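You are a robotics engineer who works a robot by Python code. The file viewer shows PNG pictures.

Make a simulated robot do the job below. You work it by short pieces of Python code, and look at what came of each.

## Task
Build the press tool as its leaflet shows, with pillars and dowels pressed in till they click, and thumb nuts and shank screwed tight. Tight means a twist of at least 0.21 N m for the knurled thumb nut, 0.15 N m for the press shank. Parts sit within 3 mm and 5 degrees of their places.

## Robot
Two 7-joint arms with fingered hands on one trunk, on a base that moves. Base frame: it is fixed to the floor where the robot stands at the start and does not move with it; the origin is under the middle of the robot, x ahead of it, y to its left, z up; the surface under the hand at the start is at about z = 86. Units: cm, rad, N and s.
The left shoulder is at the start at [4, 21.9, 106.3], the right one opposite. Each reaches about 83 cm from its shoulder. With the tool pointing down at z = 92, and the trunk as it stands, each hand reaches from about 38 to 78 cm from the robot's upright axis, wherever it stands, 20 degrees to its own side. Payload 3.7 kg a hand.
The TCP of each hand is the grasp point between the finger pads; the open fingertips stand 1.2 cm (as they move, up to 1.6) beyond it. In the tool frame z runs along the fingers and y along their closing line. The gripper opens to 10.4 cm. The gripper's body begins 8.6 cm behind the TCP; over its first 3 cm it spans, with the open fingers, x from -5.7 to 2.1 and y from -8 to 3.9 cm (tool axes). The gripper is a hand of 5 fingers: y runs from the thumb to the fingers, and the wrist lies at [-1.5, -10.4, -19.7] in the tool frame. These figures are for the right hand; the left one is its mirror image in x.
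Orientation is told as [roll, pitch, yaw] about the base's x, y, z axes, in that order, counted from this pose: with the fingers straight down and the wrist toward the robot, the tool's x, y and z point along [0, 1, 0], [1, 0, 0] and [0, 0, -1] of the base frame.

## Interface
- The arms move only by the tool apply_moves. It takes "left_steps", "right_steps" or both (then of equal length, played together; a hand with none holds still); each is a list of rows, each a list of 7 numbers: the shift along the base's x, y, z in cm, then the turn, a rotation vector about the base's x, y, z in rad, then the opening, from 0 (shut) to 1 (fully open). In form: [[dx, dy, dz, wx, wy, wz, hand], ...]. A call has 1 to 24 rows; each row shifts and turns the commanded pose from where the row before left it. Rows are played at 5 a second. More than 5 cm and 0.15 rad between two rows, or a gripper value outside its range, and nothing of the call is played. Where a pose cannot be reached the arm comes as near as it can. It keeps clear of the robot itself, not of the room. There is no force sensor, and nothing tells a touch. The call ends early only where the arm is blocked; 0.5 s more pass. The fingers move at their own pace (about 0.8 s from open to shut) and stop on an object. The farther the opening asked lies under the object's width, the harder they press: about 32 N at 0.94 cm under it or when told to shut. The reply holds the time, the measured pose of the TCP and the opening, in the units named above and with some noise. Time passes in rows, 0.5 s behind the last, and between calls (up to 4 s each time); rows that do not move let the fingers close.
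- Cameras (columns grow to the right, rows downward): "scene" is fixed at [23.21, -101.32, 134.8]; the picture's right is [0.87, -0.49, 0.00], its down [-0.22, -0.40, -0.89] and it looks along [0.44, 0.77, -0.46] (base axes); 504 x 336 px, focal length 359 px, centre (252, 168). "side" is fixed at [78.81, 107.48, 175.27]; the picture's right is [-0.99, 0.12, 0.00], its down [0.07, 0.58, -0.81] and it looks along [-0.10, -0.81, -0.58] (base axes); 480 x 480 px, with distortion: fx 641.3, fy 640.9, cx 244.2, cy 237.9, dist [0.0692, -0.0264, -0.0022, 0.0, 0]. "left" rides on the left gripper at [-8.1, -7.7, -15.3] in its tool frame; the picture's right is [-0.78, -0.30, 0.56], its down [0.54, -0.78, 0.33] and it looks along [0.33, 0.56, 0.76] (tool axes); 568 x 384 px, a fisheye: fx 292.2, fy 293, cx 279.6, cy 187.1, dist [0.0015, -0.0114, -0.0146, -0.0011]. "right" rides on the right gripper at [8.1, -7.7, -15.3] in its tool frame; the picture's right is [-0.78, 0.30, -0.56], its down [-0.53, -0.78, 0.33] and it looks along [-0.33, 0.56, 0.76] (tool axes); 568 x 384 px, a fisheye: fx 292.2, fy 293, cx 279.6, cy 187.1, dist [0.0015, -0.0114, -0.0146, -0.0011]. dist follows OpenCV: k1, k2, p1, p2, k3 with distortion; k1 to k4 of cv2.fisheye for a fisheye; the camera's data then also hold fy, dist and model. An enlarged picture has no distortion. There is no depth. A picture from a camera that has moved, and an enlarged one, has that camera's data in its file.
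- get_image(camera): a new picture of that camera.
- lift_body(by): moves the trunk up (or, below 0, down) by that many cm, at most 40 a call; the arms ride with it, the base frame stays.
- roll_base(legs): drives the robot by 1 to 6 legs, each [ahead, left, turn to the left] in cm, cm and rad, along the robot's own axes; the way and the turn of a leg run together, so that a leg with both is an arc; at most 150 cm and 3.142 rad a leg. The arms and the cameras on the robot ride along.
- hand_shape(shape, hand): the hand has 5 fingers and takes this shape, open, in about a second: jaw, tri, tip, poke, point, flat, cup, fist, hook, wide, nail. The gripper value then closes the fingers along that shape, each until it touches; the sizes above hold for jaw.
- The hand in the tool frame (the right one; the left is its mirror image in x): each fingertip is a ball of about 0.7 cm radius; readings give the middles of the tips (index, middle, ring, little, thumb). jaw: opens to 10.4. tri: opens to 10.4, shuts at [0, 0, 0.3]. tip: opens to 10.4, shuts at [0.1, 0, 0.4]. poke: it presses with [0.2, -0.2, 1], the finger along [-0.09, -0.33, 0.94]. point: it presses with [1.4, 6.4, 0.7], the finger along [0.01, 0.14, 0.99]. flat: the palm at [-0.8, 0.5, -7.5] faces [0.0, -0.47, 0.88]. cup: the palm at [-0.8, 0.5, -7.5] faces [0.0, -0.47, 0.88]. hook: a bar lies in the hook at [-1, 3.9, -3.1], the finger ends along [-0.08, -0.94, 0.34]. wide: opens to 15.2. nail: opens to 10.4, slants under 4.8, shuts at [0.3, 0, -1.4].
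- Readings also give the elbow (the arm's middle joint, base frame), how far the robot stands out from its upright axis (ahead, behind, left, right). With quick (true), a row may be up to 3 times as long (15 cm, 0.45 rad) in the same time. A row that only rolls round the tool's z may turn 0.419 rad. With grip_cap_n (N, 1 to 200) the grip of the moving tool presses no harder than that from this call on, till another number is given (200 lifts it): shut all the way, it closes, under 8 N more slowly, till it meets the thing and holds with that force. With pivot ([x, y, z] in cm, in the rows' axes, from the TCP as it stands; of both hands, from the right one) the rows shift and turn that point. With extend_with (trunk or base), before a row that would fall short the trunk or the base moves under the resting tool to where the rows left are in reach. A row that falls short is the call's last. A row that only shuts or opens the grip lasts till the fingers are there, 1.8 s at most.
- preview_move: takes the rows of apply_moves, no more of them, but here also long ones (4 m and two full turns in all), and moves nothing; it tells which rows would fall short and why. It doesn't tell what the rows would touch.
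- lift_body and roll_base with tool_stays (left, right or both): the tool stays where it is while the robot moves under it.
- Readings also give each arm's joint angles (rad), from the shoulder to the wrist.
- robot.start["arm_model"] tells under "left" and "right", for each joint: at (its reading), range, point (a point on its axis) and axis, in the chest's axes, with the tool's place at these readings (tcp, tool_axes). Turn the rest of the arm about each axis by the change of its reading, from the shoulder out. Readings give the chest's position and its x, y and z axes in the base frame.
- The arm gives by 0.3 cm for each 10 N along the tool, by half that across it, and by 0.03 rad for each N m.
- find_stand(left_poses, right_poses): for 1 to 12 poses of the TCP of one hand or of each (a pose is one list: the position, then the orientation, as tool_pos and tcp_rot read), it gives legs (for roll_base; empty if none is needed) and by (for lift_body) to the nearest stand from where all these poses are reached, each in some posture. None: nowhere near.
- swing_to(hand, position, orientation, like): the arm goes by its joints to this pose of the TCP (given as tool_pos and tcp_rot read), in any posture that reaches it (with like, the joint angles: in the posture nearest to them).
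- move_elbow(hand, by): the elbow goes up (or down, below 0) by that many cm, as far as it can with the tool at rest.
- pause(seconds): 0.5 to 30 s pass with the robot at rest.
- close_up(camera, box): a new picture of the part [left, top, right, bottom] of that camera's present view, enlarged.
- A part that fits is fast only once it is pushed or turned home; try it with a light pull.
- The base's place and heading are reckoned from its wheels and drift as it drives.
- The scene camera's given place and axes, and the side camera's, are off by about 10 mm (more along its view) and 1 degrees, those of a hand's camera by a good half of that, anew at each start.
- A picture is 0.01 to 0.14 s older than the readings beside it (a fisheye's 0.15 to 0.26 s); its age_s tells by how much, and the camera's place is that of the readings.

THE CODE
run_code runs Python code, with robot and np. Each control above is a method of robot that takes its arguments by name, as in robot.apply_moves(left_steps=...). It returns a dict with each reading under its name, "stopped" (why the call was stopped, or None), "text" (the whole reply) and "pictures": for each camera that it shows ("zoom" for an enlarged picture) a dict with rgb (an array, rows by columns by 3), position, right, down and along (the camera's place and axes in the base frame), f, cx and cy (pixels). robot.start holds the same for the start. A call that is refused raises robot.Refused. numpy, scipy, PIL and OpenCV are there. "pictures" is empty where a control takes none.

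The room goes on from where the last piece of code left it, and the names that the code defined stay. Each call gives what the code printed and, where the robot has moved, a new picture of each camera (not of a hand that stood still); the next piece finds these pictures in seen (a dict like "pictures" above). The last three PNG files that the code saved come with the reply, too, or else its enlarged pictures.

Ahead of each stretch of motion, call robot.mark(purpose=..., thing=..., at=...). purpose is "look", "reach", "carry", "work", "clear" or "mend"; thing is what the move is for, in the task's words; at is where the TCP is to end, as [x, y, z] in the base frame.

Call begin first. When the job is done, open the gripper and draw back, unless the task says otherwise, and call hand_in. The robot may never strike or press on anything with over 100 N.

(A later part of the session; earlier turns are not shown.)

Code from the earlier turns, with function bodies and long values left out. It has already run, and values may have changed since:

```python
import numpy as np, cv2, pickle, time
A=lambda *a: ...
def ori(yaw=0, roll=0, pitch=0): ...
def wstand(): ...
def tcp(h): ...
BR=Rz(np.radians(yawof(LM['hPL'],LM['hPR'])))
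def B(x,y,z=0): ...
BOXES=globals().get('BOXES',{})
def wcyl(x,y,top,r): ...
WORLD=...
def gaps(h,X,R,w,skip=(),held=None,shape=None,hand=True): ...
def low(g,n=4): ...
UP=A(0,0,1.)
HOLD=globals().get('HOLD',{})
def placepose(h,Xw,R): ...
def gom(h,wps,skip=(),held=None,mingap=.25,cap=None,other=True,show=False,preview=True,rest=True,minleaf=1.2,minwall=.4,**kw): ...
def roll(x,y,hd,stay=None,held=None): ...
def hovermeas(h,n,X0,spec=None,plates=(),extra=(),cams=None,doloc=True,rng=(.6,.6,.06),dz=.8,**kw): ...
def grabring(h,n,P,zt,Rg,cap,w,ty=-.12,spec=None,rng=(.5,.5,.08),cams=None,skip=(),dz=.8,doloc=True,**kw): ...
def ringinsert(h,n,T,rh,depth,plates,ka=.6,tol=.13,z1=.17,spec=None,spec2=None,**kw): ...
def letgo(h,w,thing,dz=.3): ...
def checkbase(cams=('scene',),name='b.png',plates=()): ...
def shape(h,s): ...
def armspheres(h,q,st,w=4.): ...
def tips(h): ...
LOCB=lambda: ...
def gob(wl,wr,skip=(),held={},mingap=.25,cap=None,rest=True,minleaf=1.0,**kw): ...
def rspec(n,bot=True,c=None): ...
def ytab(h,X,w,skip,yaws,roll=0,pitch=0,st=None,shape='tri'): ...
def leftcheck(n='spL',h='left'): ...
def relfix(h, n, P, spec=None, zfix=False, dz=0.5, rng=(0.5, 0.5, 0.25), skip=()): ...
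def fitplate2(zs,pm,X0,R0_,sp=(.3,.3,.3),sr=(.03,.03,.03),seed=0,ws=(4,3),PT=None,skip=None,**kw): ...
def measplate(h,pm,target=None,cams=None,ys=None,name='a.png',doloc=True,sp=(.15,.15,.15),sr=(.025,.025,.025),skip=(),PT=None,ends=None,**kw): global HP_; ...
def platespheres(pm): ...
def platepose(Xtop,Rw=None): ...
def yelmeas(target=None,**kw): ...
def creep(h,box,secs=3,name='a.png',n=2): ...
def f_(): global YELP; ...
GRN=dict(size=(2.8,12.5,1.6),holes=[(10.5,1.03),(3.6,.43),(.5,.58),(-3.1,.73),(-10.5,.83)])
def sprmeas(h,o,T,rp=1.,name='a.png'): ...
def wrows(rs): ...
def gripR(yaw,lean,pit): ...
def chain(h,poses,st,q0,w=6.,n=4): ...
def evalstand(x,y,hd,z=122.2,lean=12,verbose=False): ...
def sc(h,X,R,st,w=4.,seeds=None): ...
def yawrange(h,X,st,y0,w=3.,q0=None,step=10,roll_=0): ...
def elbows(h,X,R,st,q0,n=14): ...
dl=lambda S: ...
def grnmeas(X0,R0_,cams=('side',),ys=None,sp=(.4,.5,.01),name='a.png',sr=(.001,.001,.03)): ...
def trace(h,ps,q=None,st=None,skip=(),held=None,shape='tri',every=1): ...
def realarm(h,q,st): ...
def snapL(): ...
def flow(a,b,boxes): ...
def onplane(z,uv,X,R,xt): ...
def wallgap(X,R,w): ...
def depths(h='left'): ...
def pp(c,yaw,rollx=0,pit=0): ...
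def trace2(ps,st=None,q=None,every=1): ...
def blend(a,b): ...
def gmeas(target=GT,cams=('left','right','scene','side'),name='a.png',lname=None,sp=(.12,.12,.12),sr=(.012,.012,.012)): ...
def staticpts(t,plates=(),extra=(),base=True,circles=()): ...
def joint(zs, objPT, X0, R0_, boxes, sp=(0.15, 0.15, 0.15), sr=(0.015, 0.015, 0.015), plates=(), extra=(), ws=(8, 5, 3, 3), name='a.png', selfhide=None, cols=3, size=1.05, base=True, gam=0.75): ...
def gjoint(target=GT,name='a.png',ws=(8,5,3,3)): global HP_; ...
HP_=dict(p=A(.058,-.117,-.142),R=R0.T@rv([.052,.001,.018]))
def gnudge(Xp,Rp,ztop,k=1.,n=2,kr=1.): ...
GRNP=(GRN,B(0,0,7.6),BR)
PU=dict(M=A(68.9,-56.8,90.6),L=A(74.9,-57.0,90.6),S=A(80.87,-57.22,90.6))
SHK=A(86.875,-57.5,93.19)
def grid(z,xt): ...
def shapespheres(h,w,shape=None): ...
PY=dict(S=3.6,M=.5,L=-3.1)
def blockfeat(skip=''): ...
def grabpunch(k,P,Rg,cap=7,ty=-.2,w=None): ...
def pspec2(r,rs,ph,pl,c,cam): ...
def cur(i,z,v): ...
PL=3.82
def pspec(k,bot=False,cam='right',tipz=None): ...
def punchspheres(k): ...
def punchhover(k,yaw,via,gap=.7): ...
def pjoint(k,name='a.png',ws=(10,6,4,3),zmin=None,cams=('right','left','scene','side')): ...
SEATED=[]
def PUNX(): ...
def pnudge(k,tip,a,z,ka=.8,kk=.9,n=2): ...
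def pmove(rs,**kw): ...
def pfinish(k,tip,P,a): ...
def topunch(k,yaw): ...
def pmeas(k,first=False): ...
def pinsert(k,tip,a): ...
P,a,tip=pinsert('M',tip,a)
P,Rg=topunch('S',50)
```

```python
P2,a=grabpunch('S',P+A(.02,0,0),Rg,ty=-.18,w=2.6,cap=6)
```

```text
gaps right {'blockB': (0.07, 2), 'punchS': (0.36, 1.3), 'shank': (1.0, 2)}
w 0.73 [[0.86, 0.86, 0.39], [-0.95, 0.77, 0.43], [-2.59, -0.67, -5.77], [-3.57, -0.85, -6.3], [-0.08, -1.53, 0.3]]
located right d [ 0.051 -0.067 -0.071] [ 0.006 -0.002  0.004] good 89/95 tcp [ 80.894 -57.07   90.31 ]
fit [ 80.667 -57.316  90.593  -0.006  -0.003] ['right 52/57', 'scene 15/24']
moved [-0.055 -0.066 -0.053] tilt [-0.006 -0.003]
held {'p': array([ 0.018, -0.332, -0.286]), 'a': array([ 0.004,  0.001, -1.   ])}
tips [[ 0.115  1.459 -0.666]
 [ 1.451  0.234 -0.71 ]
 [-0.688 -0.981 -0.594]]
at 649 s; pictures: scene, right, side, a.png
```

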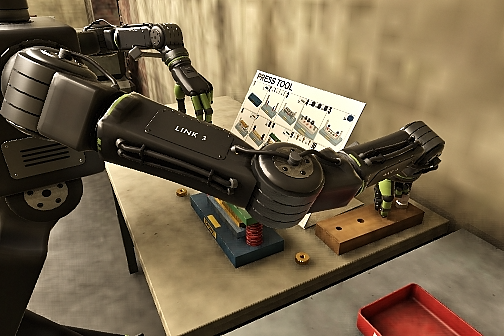

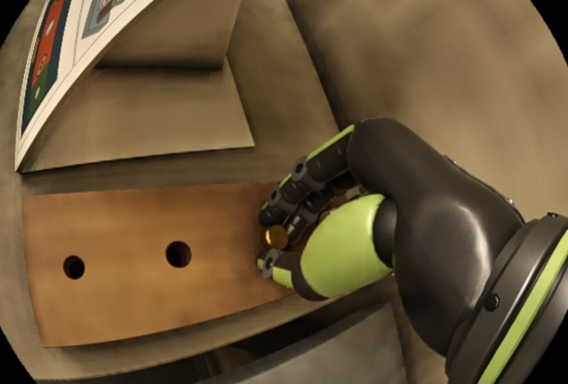

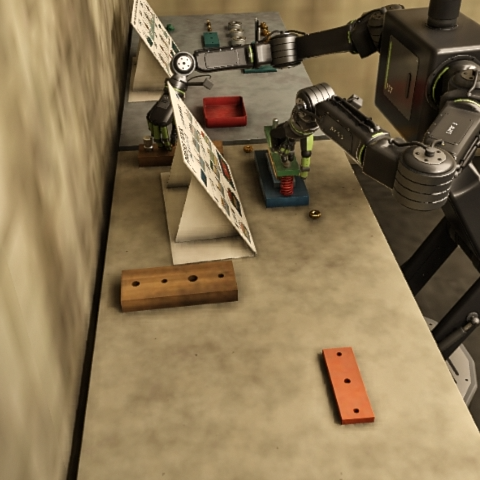

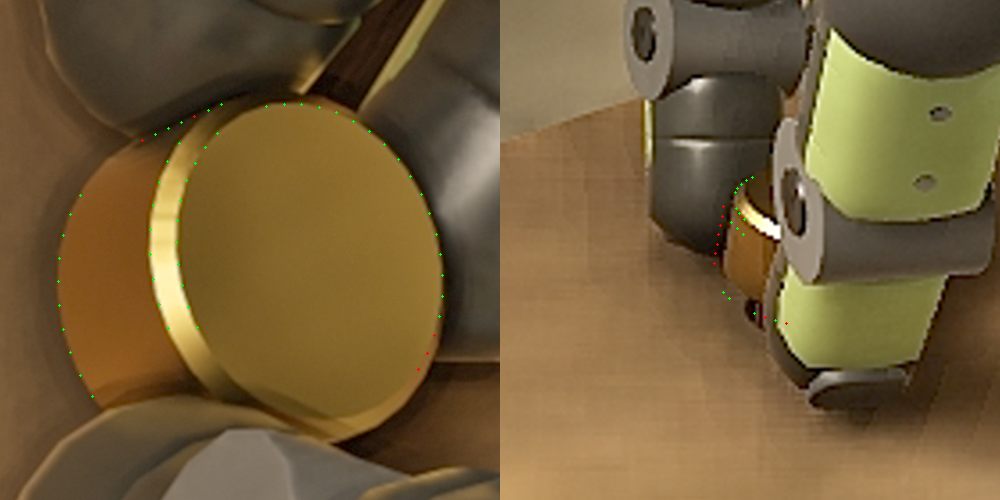

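```python
robot.mark(purpose='carry',thing='small brass punch',at=[*map(float,B(0,3.6,8.7))])
WORLD.pop('punchS'); HOLD['right']['a']=A(0,.018,-1.); X,R=tcp('right')
T=B(0,PY['S'],7.6); Xh,Rh=placepose('right',T+A(0,0,.6+PL),ori(150))
gom('right',[(X+A(0,0,1),None,None,.5),(X+A(0,0,4.8),None,None,1.2),(A(74,-57.5,97.5),ori(60),None),(A(64,-55,100),ori(85),None),(A(59,-45,102.3),ori(125),None),(Xh+A(2.5,-1.2,1.4),Rh,None,2.5),(Xh,Rh,None,1.)],held=punchspheres('S'),rnd=2.4,v=3.2,w=.11,skip=('blockB',))
P,a,tip=pmeas('S',True)
```

```text
right 26 rows {'leaf': (3.88, 10), 'wall': (10.87, 1), 'chest': (12.55, 26), 'armz': (104.97, 0), '-err': (-0.02, 4), 'jm': (0.19, 23)} q [ 1.104  0.648 -1.038  1.854  1.948 -1.771 -1.313] elb [ 47.975 -65.405 111.523]
gaps right {'green': (0.72, 26), 'bench': (0.89, 0), 'studL': (0.89, 26), 'shank': (0.95, 0), 'pM': (1.61, 25)}
arm-arm (7.8, 26)
preview: ['every row is in reach']
at [ 51.479 -36.937 100.515] want [ 51.644 -36.842 100.516] q [1.169, 0.675, -1.112, 1.864, 1.979, -1.721, -1.316] w 0.65
located right d [ 0.068 -0.127 -0.017] [ 0.     0.001 -0.002] good 169/233 tcp [ 51.547 -37.063 100.498]
located left d [0.229 0.084 0.231] [ 0.001 -0.004 -0.003] good 301/342 tcp [ 52.756 -17.082 103.849]
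joint d [-0.117  0.088  0.022  0.009 -0.039  0.   ] {'left': [0.0007, -0.0002, -0.0031, 0.2674, 0.1259, 0.2431], 'right': [-0.0049, 0.0018, -0.0025, 0.0776, -0.0825, -0.0243]} ['right 174/196', 'left 191/244', 'right 98/140', 'left 281/340']
held {'p': array([ 0.046, -0.2  , -0.312]), 'a': array([ 0.033,  0.044, -0.998])}
tip off [-0.05  -0.122  0.61 ] tilt [-0.044 -0.003] depth [-0.671 -0.713 -0.643]
joint d [-0.003  0.008 -0.006 -0.002 -0.002 -0.   ] {'left': [0.0009, 0.0005, -0.0032, 0.2817, 0.1139, 0.239], 'right': [-0.0071, 0.0021, -0.002, 0.078, -0.067, -0.0413]} ['right 172/199', 'left 187/239', 'right 110/153', 'left 286/338']
held {'p': array([ 0.055, -0.201, -0.323]), 'a': array([ 0.034,  0.046, -0.998])}
tip off [-0.045 -0.121  0.604] tilt [-0.046 -0.001] depth [-0.679 -0.724 -0.657]
at 656 s; pictures: scene, right, side, a.png
```

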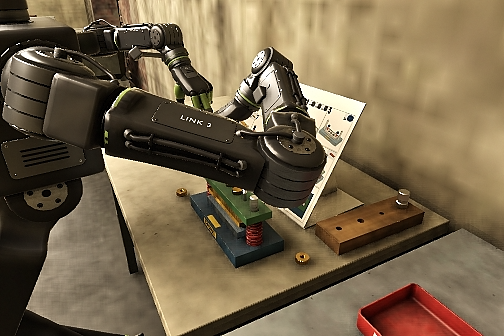

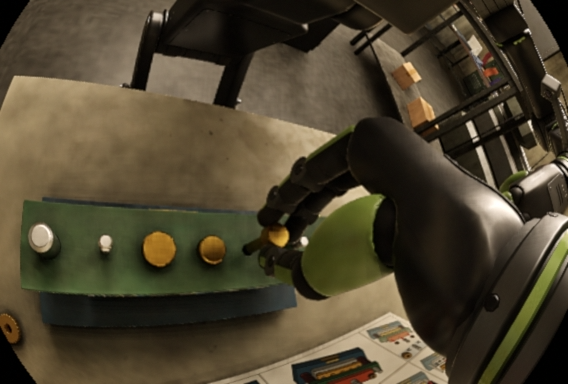

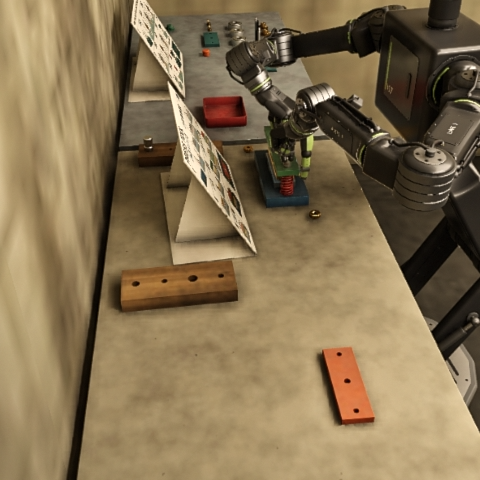

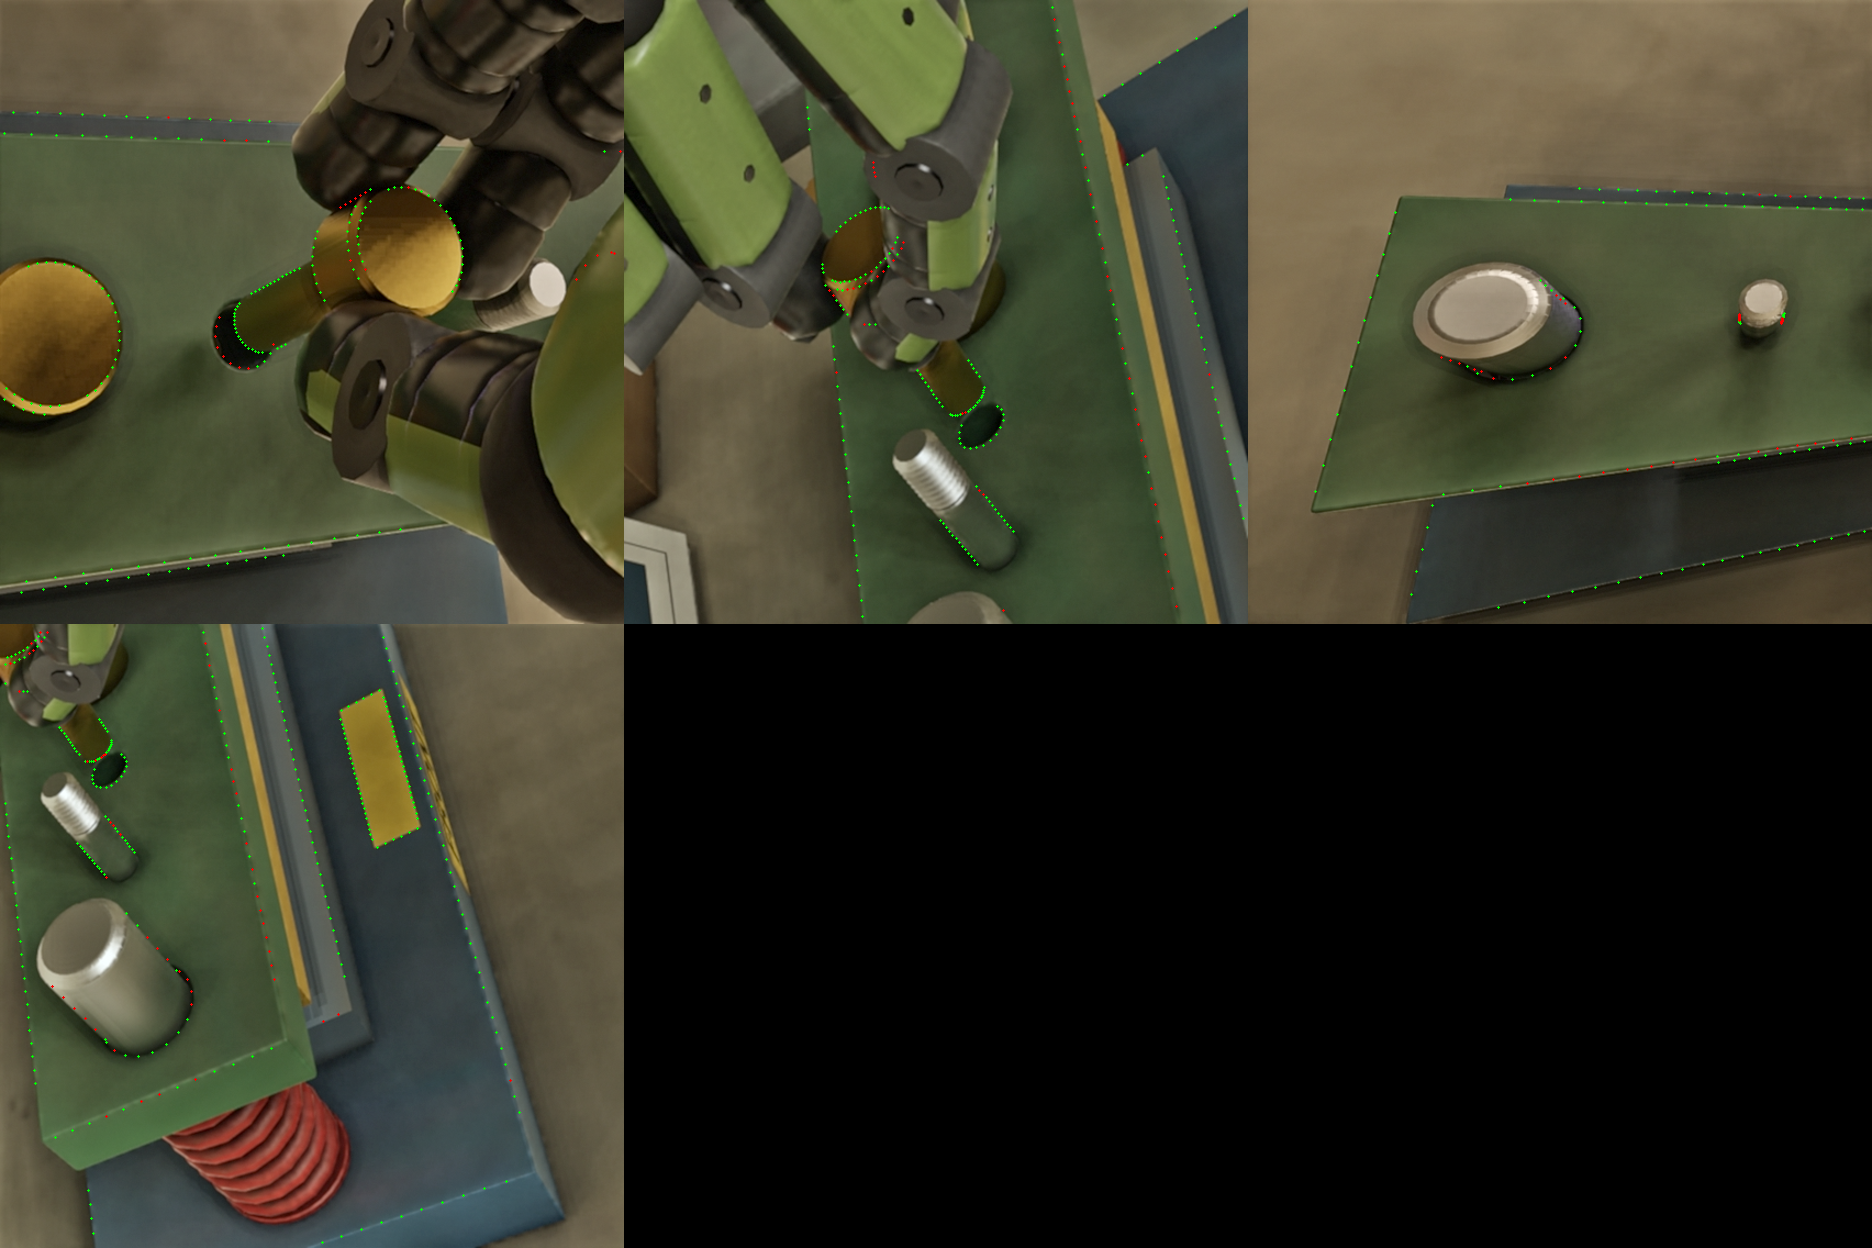

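```python
import inspect
print(P,a,tip)
print(tcp('right'))
```

```text
[ 51.705 -37.152 100.796] [-0.046 -0.001  0.999] [ 51.882 -37.147  96.98 ]
(array([ 51.557, -37.004, 100.474]), array([[-0.51 , -0.86 , -0.011],
       [-0.86 ,  0.51 , -0.004],
       [ 0.009,  0.007, -1.   ]]))
at 656 s; pictures: none, as the robot has not moved
```

```python
robot.mark(purpose="carry", thing="small punch", at=[float(v) for v in B(0,PY['S'],8.7)])
P,a,tip=pinsert('S',tip,a)
```

```text
joint d [-0.001 -0.065  0.05  -0.014  0.025 -0.   ] {'left': [0.0012, -0.0008, -0.0022, 0.2375, 0.1137, 0.2661], 'right': [-0.0099, 0.0006, -0.0007, 0.0256, -0.1155, -0.0575]} ['right 150/177', 'left 169/218', 'right 111/133', 'left 303/339']
held {'p': array([ 0.045, -0.252, -0.391]), 'a': array([ 0.011,  0.03 , -1.   ])}
tip off [-0.06   0.02   0.202] tilt [0.008 0.01 ] depth [-0.769 -0.783 -0.698]
joint d [ 0.001 -0.001  0.004  0.     0.     0.   ] {'left': [0.0011, -0.0017, -0.0025, 0.2299, 0.1172, 0.2703], 'right': [-0.0114, -0.0003, -0.0013, 0.0233, -0.1019, -0.0683]} ['right 147/179', 'left 161/215', 'right 116/134', 'left 306/338']
held {'p': array([ 0.057, -0.262, -0.405]), 'a': array([ 0.012,  0.027, -1.   ])}
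tip off [-0.061  0.021  0.206] tilt [0.008 0.009] depth [-0.784 -0.801 -0.71 ]
joint d [ 0.024  0.034 -0.072 -0.011  0.01   0.   ] {'left': [0.0017, -0.0011, -0.0027, 0.2477, 0.112, 0.2656], 'right': [-0.0097, -0.0, 0.0001, 0.039, -0.0763, -0.1324]} ['right 118/142', 'left 150/186', 'right 108/130', 'left 283/322']
held {'p': array([ 0.045, -0.265, -0.397]), 'a': array([-0.004,  0.026, -1.   ])}
tip off [ 0.025 -0.056 -0.708] tilt [0.017 0.021] depth [-0.794 -0.779 -0.698]
joint d [ 0.002 -0.002  0.     0.     0.001 -0.   ] {'left': [0.0016, -0.0021, -0.0019, 0.2171, 0.1329, 0.2891], 'right': [-0.0097, -0.0001, 0.0001, 0.0385, -0.0766, -0.1338]} ['right 119/142', 'left 142/183', 'right 108/130', 'left 278/320']
held {'p': array([ 0.045, -0.268, -0.399]), 'a': array([-0.005,  0.025, -1.   ])}
tip off [ 0.023 -0.058 -0.708] tilt [0.018 0.021] depth [-0.796 -0.781 -0.698]
at 659 s; pictures: scene, right, side, a.png
```

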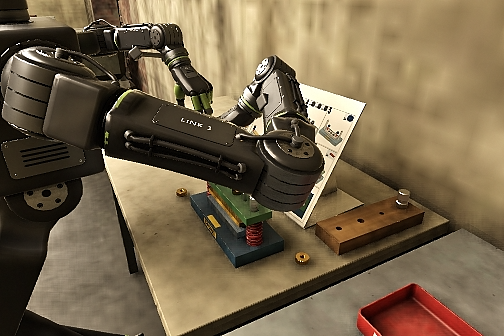

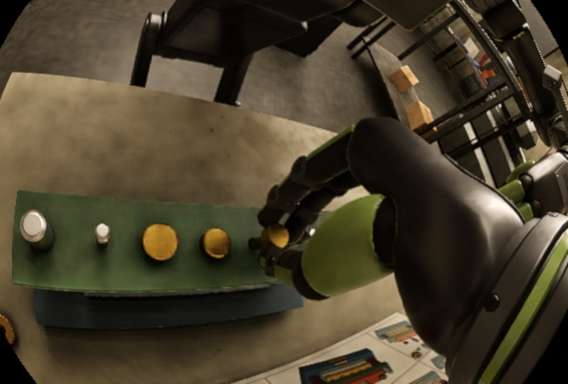

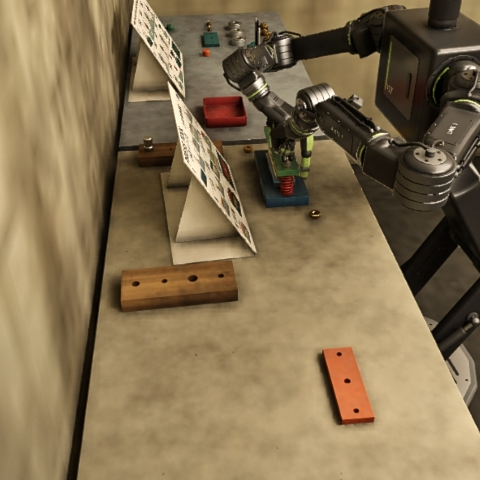

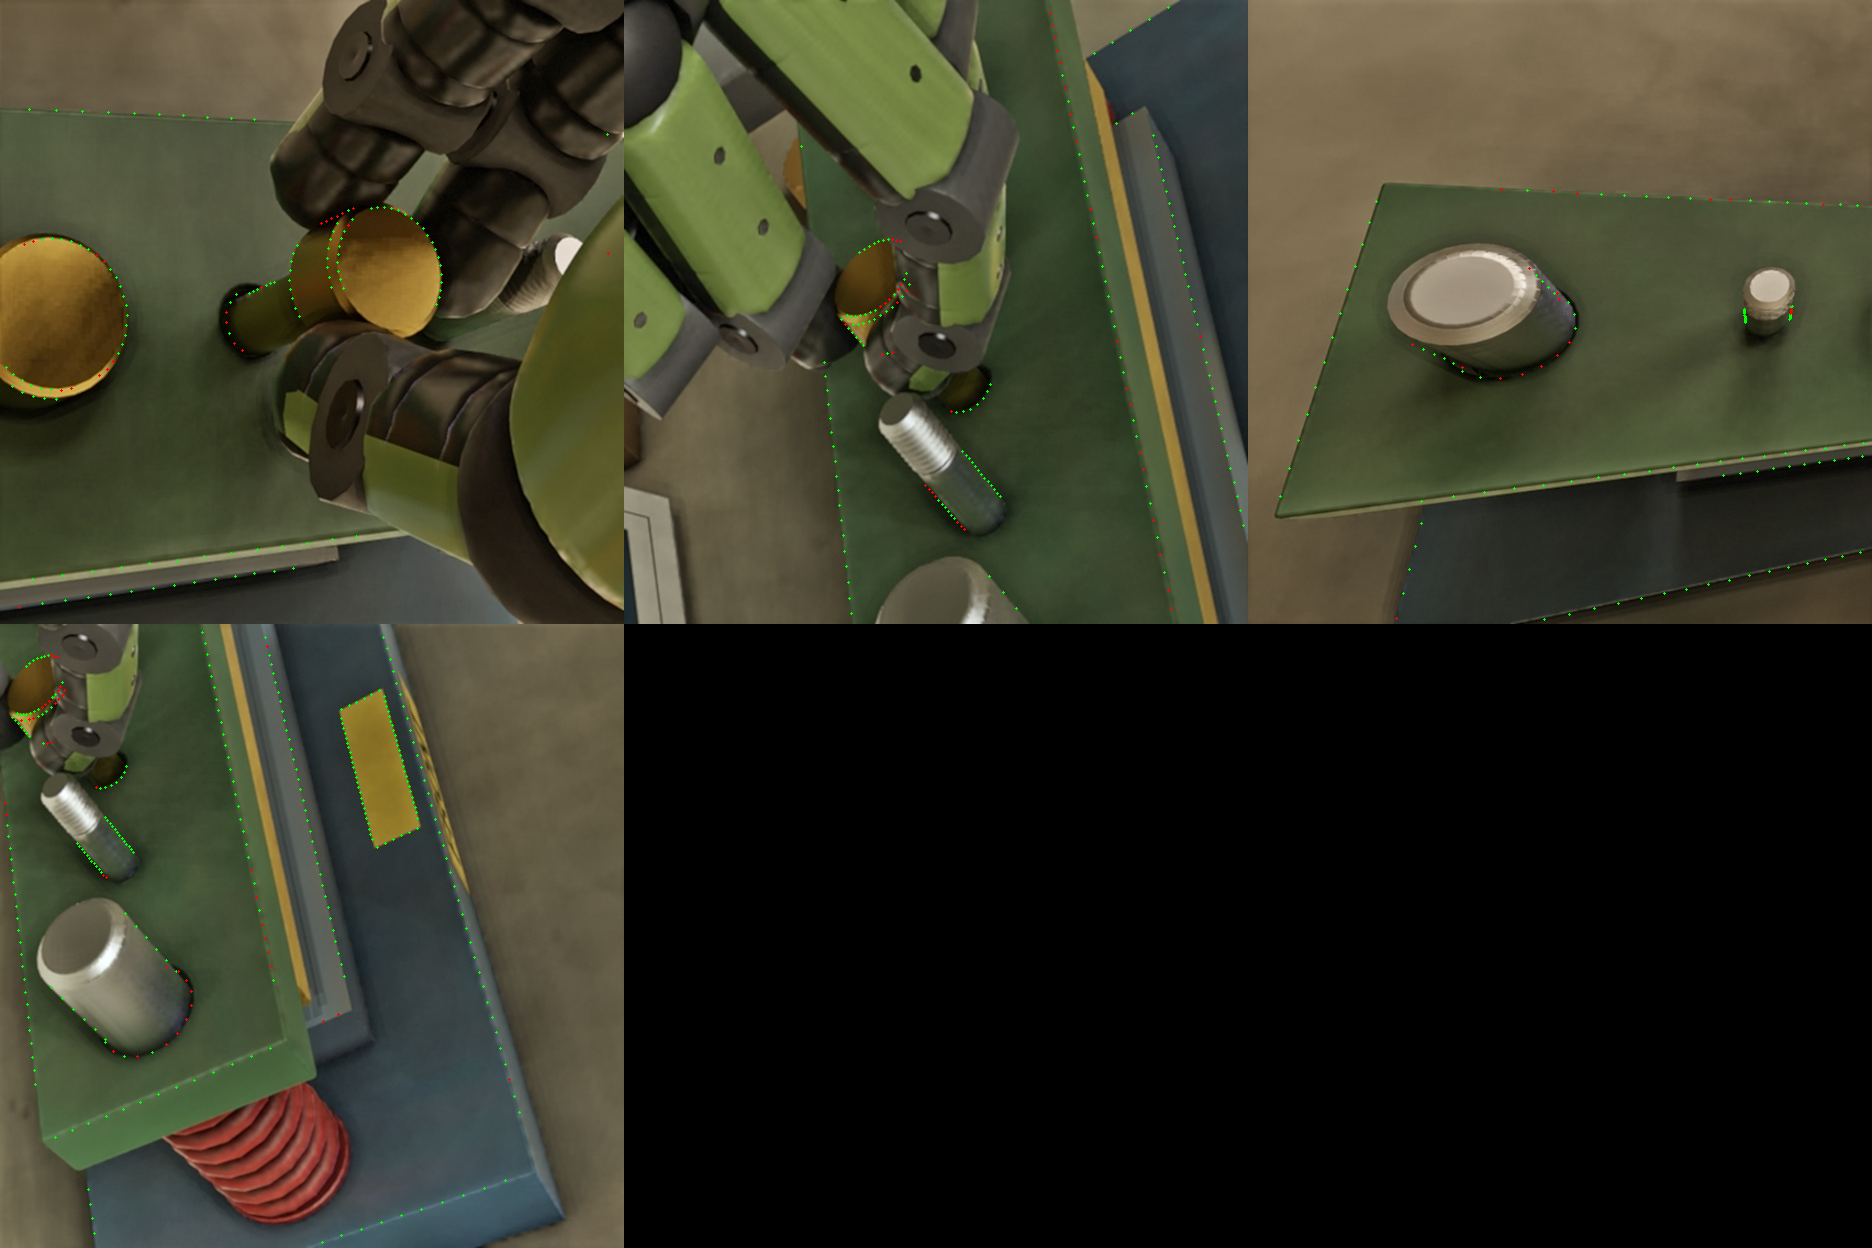

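```python
pfinish('S',tip,P,a)
```

```text
down 1.5486107722699864 2.31
located right d [ 0.034 -0.142 -0.107] [-0.004 -0.004 -0.002] good 171/201 tcp [ 51.749 -36.934  97.66 ]
fit [ 51.947 -37.087  97.275   0.003   0.   ] ['right 67/76', 'left 51/72']
head top off [ 0.021 -0.061 -0.001] [0.003 0.    1.   ]
at 662 s; pictures: scene, right, side, a.png
```

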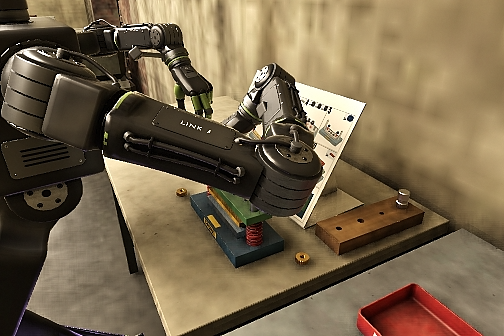

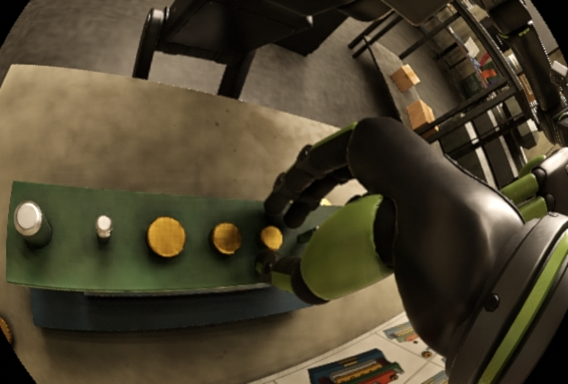

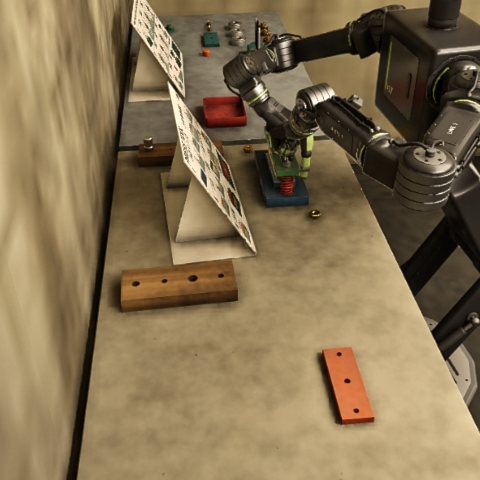

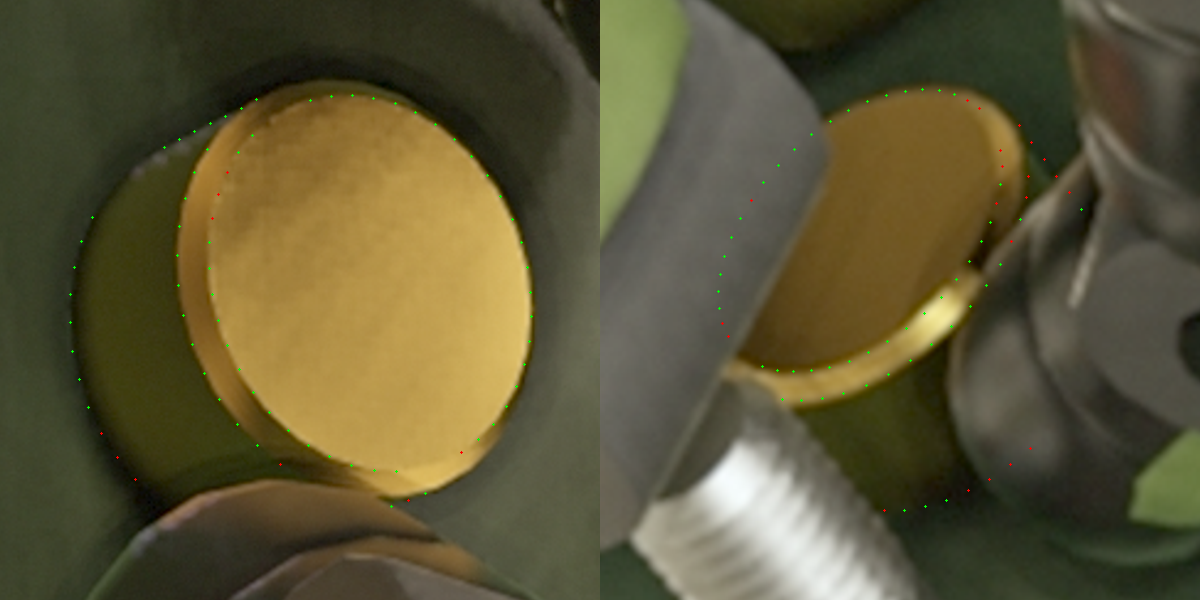

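```python
SEATED.append('S')
print(WORLD['pM'] if 'pM' in WORLD else None)
print({k:(type(v).__name__) for k,v in WORLD.items()})
print(BOXES.keys() if isinstance(BOXES,dict) else BOXES)
print(BOXES['pM'])
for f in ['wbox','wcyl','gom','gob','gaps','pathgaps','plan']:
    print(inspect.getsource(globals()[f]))
```

```text
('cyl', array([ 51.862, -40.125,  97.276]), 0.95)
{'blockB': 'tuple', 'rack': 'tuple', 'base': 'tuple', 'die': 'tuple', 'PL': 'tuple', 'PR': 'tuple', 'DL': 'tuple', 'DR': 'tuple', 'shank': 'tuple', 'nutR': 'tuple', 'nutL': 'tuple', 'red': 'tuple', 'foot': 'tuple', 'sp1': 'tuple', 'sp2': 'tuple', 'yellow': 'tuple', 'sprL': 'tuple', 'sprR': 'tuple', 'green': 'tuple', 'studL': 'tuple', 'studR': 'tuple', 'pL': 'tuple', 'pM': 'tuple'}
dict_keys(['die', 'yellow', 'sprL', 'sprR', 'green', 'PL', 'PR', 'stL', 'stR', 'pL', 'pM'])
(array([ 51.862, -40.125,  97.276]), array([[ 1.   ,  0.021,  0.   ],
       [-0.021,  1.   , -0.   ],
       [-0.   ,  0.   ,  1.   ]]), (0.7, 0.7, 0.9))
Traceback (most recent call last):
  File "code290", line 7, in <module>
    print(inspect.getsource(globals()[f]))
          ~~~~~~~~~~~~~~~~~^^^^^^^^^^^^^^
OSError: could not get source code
at 662 s; pictures: none, as the robot has not moved
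```

```python
import os,glob
print(os.getcwd()); print(sorted(glob.glob('*'))[:200])
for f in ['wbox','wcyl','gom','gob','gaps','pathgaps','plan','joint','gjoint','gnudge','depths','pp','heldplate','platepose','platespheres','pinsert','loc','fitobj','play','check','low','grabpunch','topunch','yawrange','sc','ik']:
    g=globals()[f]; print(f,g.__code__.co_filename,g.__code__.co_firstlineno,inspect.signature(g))
```

```text
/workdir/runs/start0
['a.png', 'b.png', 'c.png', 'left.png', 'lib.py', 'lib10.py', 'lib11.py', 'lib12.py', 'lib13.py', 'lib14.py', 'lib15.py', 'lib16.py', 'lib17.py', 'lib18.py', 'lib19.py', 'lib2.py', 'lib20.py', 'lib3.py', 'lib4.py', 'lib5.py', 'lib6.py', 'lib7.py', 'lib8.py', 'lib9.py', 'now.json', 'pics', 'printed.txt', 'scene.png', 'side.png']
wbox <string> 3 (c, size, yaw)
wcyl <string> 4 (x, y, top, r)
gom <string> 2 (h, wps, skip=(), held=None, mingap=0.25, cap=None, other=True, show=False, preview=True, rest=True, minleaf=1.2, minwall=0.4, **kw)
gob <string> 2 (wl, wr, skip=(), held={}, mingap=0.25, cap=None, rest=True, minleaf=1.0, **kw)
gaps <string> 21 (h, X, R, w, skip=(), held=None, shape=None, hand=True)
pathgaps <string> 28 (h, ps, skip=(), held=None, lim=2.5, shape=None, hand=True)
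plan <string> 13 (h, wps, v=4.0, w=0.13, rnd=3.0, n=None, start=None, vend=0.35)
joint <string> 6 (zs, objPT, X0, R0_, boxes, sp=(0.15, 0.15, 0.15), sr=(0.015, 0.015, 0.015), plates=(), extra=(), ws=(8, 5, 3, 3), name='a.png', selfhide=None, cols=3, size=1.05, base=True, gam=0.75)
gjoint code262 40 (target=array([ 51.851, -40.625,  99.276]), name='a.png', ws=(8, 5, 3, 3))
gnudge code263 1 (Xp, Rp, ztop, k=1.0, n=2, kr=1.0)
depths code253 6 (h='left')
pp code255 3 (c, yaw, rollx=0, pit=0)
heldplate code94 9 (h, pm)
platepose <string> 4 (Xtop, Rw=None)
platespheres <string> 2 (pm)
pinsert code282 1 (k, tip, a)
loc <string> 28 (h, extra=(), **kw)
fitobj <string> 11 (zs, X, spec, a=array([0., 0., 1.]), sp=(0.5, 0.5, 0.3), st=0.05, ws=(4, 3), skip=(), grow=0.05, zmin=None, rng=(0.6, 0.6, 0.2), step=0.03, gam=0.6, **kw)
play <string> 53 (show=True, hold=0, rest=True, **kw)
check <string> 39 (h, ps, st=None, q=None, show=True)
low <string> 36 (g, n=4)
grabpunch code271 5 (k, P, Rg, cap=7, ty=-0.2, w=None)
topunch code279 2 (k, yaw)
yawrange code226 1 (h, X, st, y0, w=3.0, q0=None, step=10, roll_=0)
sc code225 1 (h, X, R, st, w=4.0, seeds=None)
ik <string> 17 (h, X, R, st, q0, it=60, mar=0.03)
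at 662 s; pictures: none, as the robot has not moved
```

```python
import re
def src(name):
    out=None
    files=sorted(glob.glob('lib*.py'),key=lambda s:int(re.sub(r'\D','',s) or 1))
    for fn in files:
        t=open(fn).read().split('\n')
        for i,l in enumerate(t):
            if l.startswith('def '+name+'('):
                j=i+1
                while j<len(t) and (t[j].startswith(' ') or t[j]==''): j+=1
                out=(fn,'\n'.join(t[i:j]).rstrip())
    g=globals()[name]
    if g.__code__.co_filename!='<string>':
        try: return inspect.getsource(g)
        except Exception: pass
    return '# '+out[0]+'\n'+out[1] if out else 'none '+name+' '+g.__code__.co_filename
for f in ['wbox','wcyl','gom','gob','gaps','pathgaps','plan']: print(src(f))
```

```text
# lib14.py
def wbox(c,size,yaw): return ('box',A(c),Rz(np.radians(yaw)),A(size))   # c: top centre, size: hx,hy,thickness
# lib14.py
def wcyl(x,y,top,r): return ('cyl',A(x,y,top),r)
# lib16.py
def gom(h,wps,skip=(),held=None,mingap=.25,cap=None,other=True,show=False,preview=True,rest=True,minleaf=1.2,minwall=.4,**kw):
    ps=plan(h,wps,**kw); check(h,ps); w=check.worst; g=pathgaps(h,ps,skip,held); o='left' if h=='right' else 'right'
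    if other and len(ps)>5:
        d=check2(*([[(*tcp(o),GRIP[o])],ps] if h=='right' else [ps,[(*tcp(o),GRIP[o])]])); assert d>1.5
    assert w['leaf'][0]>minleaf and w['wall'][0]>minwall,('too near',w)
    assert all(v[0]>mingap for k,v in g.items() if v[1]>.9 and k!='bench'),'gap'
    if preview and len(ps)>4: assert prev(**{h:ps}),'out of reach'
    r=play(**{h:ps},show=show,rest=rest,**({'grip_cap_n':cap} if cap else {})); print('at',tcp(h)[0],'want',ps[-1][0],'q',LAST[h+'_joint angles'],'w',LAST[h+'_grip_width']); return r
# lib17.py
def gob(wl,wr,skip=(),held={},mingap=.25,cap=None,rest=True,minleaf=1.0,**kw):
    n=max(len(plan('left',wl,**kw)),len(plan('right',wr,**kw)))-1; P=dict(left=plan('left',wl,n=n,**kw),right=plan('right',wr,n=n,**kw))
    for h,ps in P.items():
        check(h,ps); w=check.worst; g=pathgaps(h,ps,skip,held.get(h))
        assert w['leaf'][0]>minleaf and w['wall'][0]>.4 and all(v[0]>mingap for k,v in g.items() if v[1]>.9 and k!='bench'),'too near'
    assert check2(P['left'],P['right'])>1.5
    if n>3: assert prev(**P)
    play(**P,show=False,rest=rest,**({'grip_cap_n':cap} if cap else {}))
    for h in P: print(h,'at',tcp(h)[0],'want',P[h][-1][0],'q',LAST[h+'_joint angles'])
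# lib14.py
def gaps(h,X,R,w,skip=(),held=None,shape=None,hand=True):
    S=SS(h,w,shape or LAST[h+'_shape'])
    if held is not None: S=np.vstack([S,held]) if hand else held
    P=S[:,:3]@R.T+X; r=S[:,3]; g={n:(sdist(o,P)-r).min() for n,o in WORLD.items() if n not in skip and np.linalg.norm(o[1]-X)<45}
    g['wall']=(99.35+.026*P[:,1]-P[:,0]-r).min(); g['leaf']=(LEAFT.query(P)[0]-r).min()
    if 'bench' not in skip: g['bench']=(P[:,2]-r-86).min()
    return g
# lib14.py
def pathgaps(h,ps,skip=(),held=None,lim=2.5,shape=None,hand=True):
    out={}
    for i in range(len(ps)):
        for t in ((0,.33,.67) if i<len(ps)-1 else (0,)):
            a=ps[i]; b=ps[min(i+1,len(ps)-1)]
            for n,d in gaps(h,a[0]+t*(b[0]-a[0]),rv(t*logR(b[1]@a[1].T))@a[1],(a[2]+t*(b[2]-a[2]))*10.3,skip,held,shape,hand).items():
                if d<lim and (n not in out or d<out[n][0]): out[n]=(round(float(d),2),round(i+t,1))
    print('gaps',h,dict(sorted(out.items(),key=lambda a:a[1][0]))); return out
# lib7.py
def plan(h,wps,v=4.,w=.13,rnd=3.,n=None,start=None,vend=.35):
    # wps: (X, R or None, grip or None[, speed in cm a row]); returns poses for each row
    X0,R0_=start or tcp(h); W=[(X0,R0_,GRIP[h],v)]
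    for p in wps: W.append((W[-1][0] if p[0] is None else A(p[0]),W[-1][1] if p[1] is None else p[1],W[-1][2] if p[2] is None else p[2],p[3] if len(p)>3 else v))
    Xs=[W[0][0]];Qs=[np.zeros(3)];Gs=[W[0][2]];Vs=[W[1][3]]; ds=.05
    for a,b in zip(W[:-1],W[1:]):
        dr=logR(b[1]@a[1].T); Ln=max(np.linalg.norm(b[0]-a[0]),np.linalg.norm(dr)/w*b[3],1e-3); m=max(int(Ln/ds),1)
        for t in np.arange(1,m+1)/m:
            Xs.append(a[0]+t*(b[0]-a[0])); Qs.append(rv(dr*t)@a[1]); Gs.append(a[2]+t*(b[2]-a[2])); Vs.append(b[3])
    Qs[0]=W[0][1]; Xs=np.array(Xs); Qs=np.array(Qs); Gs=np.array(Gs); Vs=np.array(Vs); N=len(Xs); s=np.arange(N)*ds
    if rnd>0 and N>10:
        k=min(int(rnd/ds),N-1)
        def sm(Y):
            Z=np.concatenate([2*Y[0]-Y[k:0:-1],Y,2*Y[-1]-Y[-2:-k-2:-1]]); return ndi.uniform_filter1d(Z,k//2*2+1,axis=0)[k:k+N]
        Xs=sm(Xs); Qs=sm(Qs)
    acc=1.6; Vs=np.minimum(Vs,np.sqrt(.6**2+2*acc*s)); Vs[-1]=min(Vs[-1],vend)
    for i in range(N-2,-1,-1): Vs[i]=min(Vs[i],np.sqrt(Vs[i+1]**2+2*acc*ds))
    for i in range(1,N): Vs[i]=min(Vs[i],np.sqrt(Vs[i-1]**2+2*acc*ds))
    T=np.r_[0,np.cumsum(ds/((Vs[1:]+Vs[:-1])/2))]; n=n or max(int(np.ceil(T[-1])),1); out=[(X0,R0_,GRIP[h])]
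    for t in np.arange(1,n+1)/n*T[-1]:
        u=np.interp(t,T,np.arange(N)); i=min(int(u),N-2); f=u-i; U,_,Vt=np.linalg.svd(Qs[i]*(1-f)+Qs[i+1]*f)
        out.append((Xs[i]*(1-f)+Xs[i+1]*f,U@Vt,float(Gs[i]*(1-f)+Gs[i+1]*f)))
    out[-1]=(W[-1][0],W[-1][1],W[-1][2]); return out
at 662 s; pictures: none, as the robot has not moved
```

```python
for f in ['joint','gjoint','gnudge','depths','pp','heldplate','platepose','platespheres']: print(src(f))
```

```text
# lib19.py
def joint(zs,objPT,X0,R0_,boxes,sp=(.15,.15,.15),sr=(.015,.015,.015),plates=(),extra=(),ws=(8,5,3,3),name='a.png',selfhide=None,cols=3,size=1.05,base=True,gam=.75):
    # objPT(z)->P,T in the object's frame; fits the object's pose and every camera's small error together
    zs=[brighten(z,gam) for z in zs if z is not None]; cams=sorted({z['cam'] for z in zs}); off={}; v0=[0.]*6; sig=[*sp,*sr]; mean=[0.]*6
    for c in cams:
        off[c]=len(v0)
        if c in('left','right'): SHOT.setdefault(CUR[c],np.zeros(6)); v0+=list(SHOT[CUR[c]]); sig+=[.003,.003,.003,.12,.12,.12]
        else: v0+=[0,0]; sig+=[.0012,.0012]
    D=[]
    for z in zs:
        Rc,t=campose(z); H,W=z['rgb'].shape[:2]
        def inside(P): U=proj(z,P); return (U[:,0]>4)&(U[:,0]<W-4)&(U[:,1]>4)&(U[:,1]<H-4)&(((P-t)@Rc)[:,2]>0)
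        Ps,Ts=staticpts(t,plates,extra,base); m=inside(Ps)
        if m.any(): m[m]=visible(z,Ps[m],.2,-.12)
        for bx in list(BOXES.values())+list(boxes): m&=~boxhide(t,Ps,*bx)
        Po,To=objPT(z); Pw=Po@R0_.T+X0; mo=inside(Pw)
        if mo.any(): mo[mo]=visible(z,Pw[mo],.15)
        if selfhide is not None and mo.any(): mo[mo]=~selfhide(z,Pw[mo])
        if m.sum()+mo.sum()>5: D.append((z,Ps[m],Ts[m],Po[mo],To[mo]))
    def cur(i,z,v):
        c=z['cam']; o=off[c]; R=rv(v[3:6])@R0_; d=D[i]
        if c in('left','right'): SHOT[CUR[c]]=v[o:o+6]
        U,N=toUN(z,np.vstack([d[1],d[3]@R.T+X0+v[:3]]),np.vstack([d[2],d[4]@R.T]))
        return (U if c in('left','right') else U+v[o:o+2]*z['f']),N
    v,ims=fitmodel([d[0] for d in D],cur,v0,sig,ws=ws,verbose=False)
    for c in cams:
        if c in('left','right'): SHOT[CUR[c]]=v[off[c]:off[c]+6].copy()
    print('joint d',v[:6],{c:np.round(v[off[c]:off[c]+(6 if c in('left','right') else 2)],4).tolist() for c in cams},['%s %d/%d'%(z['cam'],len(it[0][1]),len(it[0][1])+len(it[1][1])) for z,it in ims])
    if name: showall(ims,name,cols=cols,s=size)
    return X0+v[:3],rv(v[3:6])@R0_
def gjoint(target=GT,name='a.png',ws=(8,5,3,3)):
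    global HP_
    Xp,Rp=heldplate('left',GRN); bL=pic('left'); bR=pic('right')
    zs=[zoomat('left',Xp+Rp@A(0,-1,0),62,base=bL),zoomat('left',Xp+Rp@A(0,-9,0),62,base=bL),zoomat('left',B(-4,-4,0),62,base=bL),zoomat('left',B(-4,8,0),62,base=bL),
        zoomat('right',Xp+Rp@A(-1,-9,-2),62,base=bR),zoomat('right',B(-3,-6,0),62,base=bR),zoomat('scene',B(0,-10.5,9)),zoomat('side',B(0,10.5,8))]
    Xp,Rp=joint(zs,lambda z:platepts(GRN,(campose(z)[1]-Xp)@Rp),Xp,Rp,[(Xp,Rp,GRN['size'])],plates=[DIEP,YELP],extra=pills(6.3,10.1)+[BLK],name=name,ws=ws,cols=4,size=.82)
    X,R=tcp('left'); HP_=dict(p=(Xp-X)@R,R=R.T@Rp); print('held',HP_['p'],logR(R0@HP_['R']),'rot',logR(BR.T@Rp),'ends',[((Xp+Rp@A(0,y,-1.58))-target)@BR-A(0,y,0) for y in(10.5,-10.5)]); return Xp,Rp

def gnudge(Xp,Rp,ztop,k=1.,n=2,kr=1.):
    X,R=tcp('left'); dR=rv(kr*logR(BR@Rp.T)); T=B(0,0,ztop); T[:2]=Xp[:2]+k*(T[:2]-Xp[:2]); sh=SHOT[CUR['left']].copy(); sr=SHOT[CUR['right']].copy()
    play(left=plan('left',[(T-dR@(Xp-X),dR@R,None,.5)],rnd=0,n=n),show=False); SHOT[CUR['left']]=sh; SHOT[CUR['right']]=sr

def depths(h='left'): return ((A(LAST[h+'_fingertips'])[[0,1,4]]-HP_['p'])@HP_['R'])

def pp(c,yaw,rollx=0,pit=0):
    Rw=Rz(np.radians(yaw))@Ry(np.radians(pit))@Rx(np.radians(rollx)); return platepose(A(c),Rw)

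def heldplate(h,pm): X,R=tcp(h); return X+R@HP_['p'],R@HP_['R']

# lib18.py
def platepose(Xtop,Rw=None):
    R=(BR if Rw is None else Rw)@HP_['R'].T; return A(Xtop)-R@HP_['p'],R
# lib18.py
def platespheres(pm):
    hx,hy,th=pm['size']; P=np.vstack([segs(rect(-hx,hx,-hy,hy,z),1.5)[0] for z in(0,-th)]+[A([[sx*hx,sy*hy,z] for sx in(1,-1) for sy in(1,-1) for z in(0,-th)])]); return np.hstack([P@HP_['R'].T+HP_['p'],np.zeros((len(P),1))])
at 662 s; pictures: none, as the robot has not moved
```

```python
for f in ['fitplate2','platezooms','platepts','measplate','loc']: print(src(f))
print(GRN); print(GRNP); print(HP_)
```

```text
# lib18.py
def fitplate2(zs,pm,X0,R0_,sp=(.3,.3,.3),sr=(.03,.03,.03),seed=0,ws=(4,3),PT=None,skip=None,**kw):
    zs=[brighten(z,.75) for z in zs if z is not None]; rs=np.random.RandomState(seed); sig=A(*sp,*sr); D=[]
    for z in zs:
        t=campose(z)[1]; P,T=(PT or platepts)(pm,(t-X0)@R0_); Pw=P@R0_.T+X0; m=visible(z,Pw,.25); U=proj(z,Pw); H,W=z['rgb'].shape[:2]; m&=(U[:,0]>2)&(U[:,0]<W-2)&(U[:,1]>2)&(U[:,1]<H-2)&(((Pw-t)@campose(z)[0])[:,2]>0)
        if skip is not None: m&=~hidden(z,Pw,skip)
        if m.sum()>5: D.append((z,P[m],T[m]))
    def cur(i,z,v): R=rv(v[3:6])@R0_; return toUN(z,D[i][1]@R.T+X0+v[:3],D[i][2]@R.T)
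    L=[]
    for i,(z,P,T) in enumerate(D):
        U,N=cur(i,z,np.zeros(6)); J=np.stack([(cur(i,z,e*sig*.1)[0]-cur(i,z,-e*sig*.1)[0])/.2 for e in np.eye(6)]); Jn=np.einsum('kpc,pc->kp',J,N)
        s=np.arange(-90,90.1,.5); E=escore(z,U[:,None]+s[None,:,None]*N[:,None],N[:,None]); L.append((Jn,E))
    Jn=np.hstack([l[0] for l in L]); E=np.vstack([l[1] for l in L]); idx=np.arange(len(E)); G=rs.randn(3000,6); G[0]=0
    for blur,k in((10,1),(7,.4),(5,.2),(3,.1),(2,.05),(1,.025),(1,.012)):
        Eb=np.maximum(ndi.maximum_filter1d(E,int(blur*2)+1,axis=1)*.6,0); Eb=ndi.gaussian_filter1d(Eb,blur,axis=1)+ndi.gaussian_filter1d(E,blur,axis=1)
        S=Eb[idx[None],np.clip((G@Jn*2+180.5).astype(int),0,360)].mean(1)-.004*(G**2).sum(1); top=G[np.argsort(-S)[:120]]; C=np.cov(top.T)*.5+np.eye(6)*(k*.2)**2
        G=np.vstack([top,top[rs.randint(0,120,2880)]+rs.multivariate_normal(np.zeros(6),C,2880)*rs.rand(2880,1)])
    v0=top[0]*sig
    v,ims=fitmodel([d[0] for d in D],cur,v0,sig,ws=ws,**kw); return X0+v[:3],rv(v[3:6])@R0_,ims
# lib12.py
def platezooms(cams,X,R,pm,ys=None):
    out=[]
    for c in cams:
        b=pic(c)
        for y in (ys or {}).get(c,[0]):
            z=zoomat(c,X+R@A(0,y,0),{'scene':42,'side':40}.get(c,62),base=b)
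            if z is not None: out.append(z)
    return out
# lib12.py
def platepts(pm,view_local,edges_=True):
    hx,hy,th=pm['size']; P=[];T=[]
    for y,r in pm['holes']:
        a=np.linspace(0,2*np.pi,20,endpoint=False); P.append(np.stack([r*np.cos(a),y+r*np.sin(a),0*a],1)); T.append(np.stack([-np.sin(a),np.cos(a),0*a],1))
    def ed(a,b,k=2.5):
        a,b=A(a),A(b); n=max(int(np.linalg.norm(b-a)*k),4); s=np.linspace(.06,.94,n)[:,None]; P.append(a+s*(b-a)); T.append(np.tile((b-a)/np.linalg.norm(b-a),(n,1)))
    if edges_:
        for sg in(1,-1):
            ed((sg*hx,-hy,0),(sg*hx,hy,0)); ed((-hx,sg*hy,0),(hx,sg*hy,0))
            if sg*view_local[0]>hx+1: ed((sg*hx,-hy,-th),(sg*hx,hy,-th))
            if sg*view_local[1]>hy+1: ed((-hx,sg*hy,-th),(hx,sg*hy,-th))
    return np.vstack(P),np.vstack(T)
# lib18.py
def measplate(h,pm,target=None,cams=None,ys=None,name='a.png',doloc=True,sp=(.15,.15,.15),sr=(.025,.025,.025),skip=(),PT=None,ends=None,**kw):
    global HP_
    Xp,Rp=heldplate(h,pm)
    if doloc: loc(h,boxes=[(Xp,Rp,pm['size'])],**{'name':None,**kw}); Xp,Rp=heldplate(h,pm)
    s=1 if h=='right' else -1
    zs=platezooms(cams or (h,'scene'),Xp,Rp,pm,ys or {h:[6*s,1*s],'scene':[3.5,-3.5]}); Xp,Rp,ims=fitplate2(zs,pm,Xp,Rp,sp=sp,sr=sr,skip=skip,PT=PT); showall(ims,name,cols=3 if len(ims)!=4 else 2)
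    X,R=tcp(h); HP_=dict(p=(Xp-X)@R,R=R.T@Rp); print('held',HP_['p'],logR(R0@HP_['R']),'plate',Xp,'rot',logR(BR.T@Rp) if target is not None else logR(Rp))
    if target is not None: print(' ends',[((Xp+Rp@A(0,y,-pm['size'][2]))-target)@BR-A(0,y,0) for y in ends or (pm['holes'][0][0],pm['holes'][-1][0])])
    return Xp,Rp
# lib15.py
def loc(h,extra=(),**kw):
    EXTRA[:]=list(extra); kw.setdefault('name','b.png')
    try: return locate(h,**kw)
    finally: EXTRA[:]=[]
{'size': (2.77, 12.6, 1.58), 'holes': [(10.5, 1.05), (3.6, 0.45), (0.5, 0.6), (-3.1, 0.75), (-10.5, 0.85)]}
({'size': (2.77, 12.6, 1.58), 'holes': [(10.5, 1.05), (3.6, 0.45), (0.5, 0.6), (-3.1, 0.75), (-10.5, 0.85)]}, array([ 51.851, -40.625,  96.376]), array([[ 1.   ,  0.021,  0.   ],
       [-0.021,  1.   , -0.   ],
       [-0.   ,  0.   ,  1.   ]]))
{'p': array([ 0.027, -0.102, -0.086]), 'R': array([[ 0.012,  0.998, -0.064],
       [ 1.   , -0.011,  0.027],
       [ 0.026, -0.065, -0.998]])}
at 662 s; pictures: none, as the robot has not moved
```

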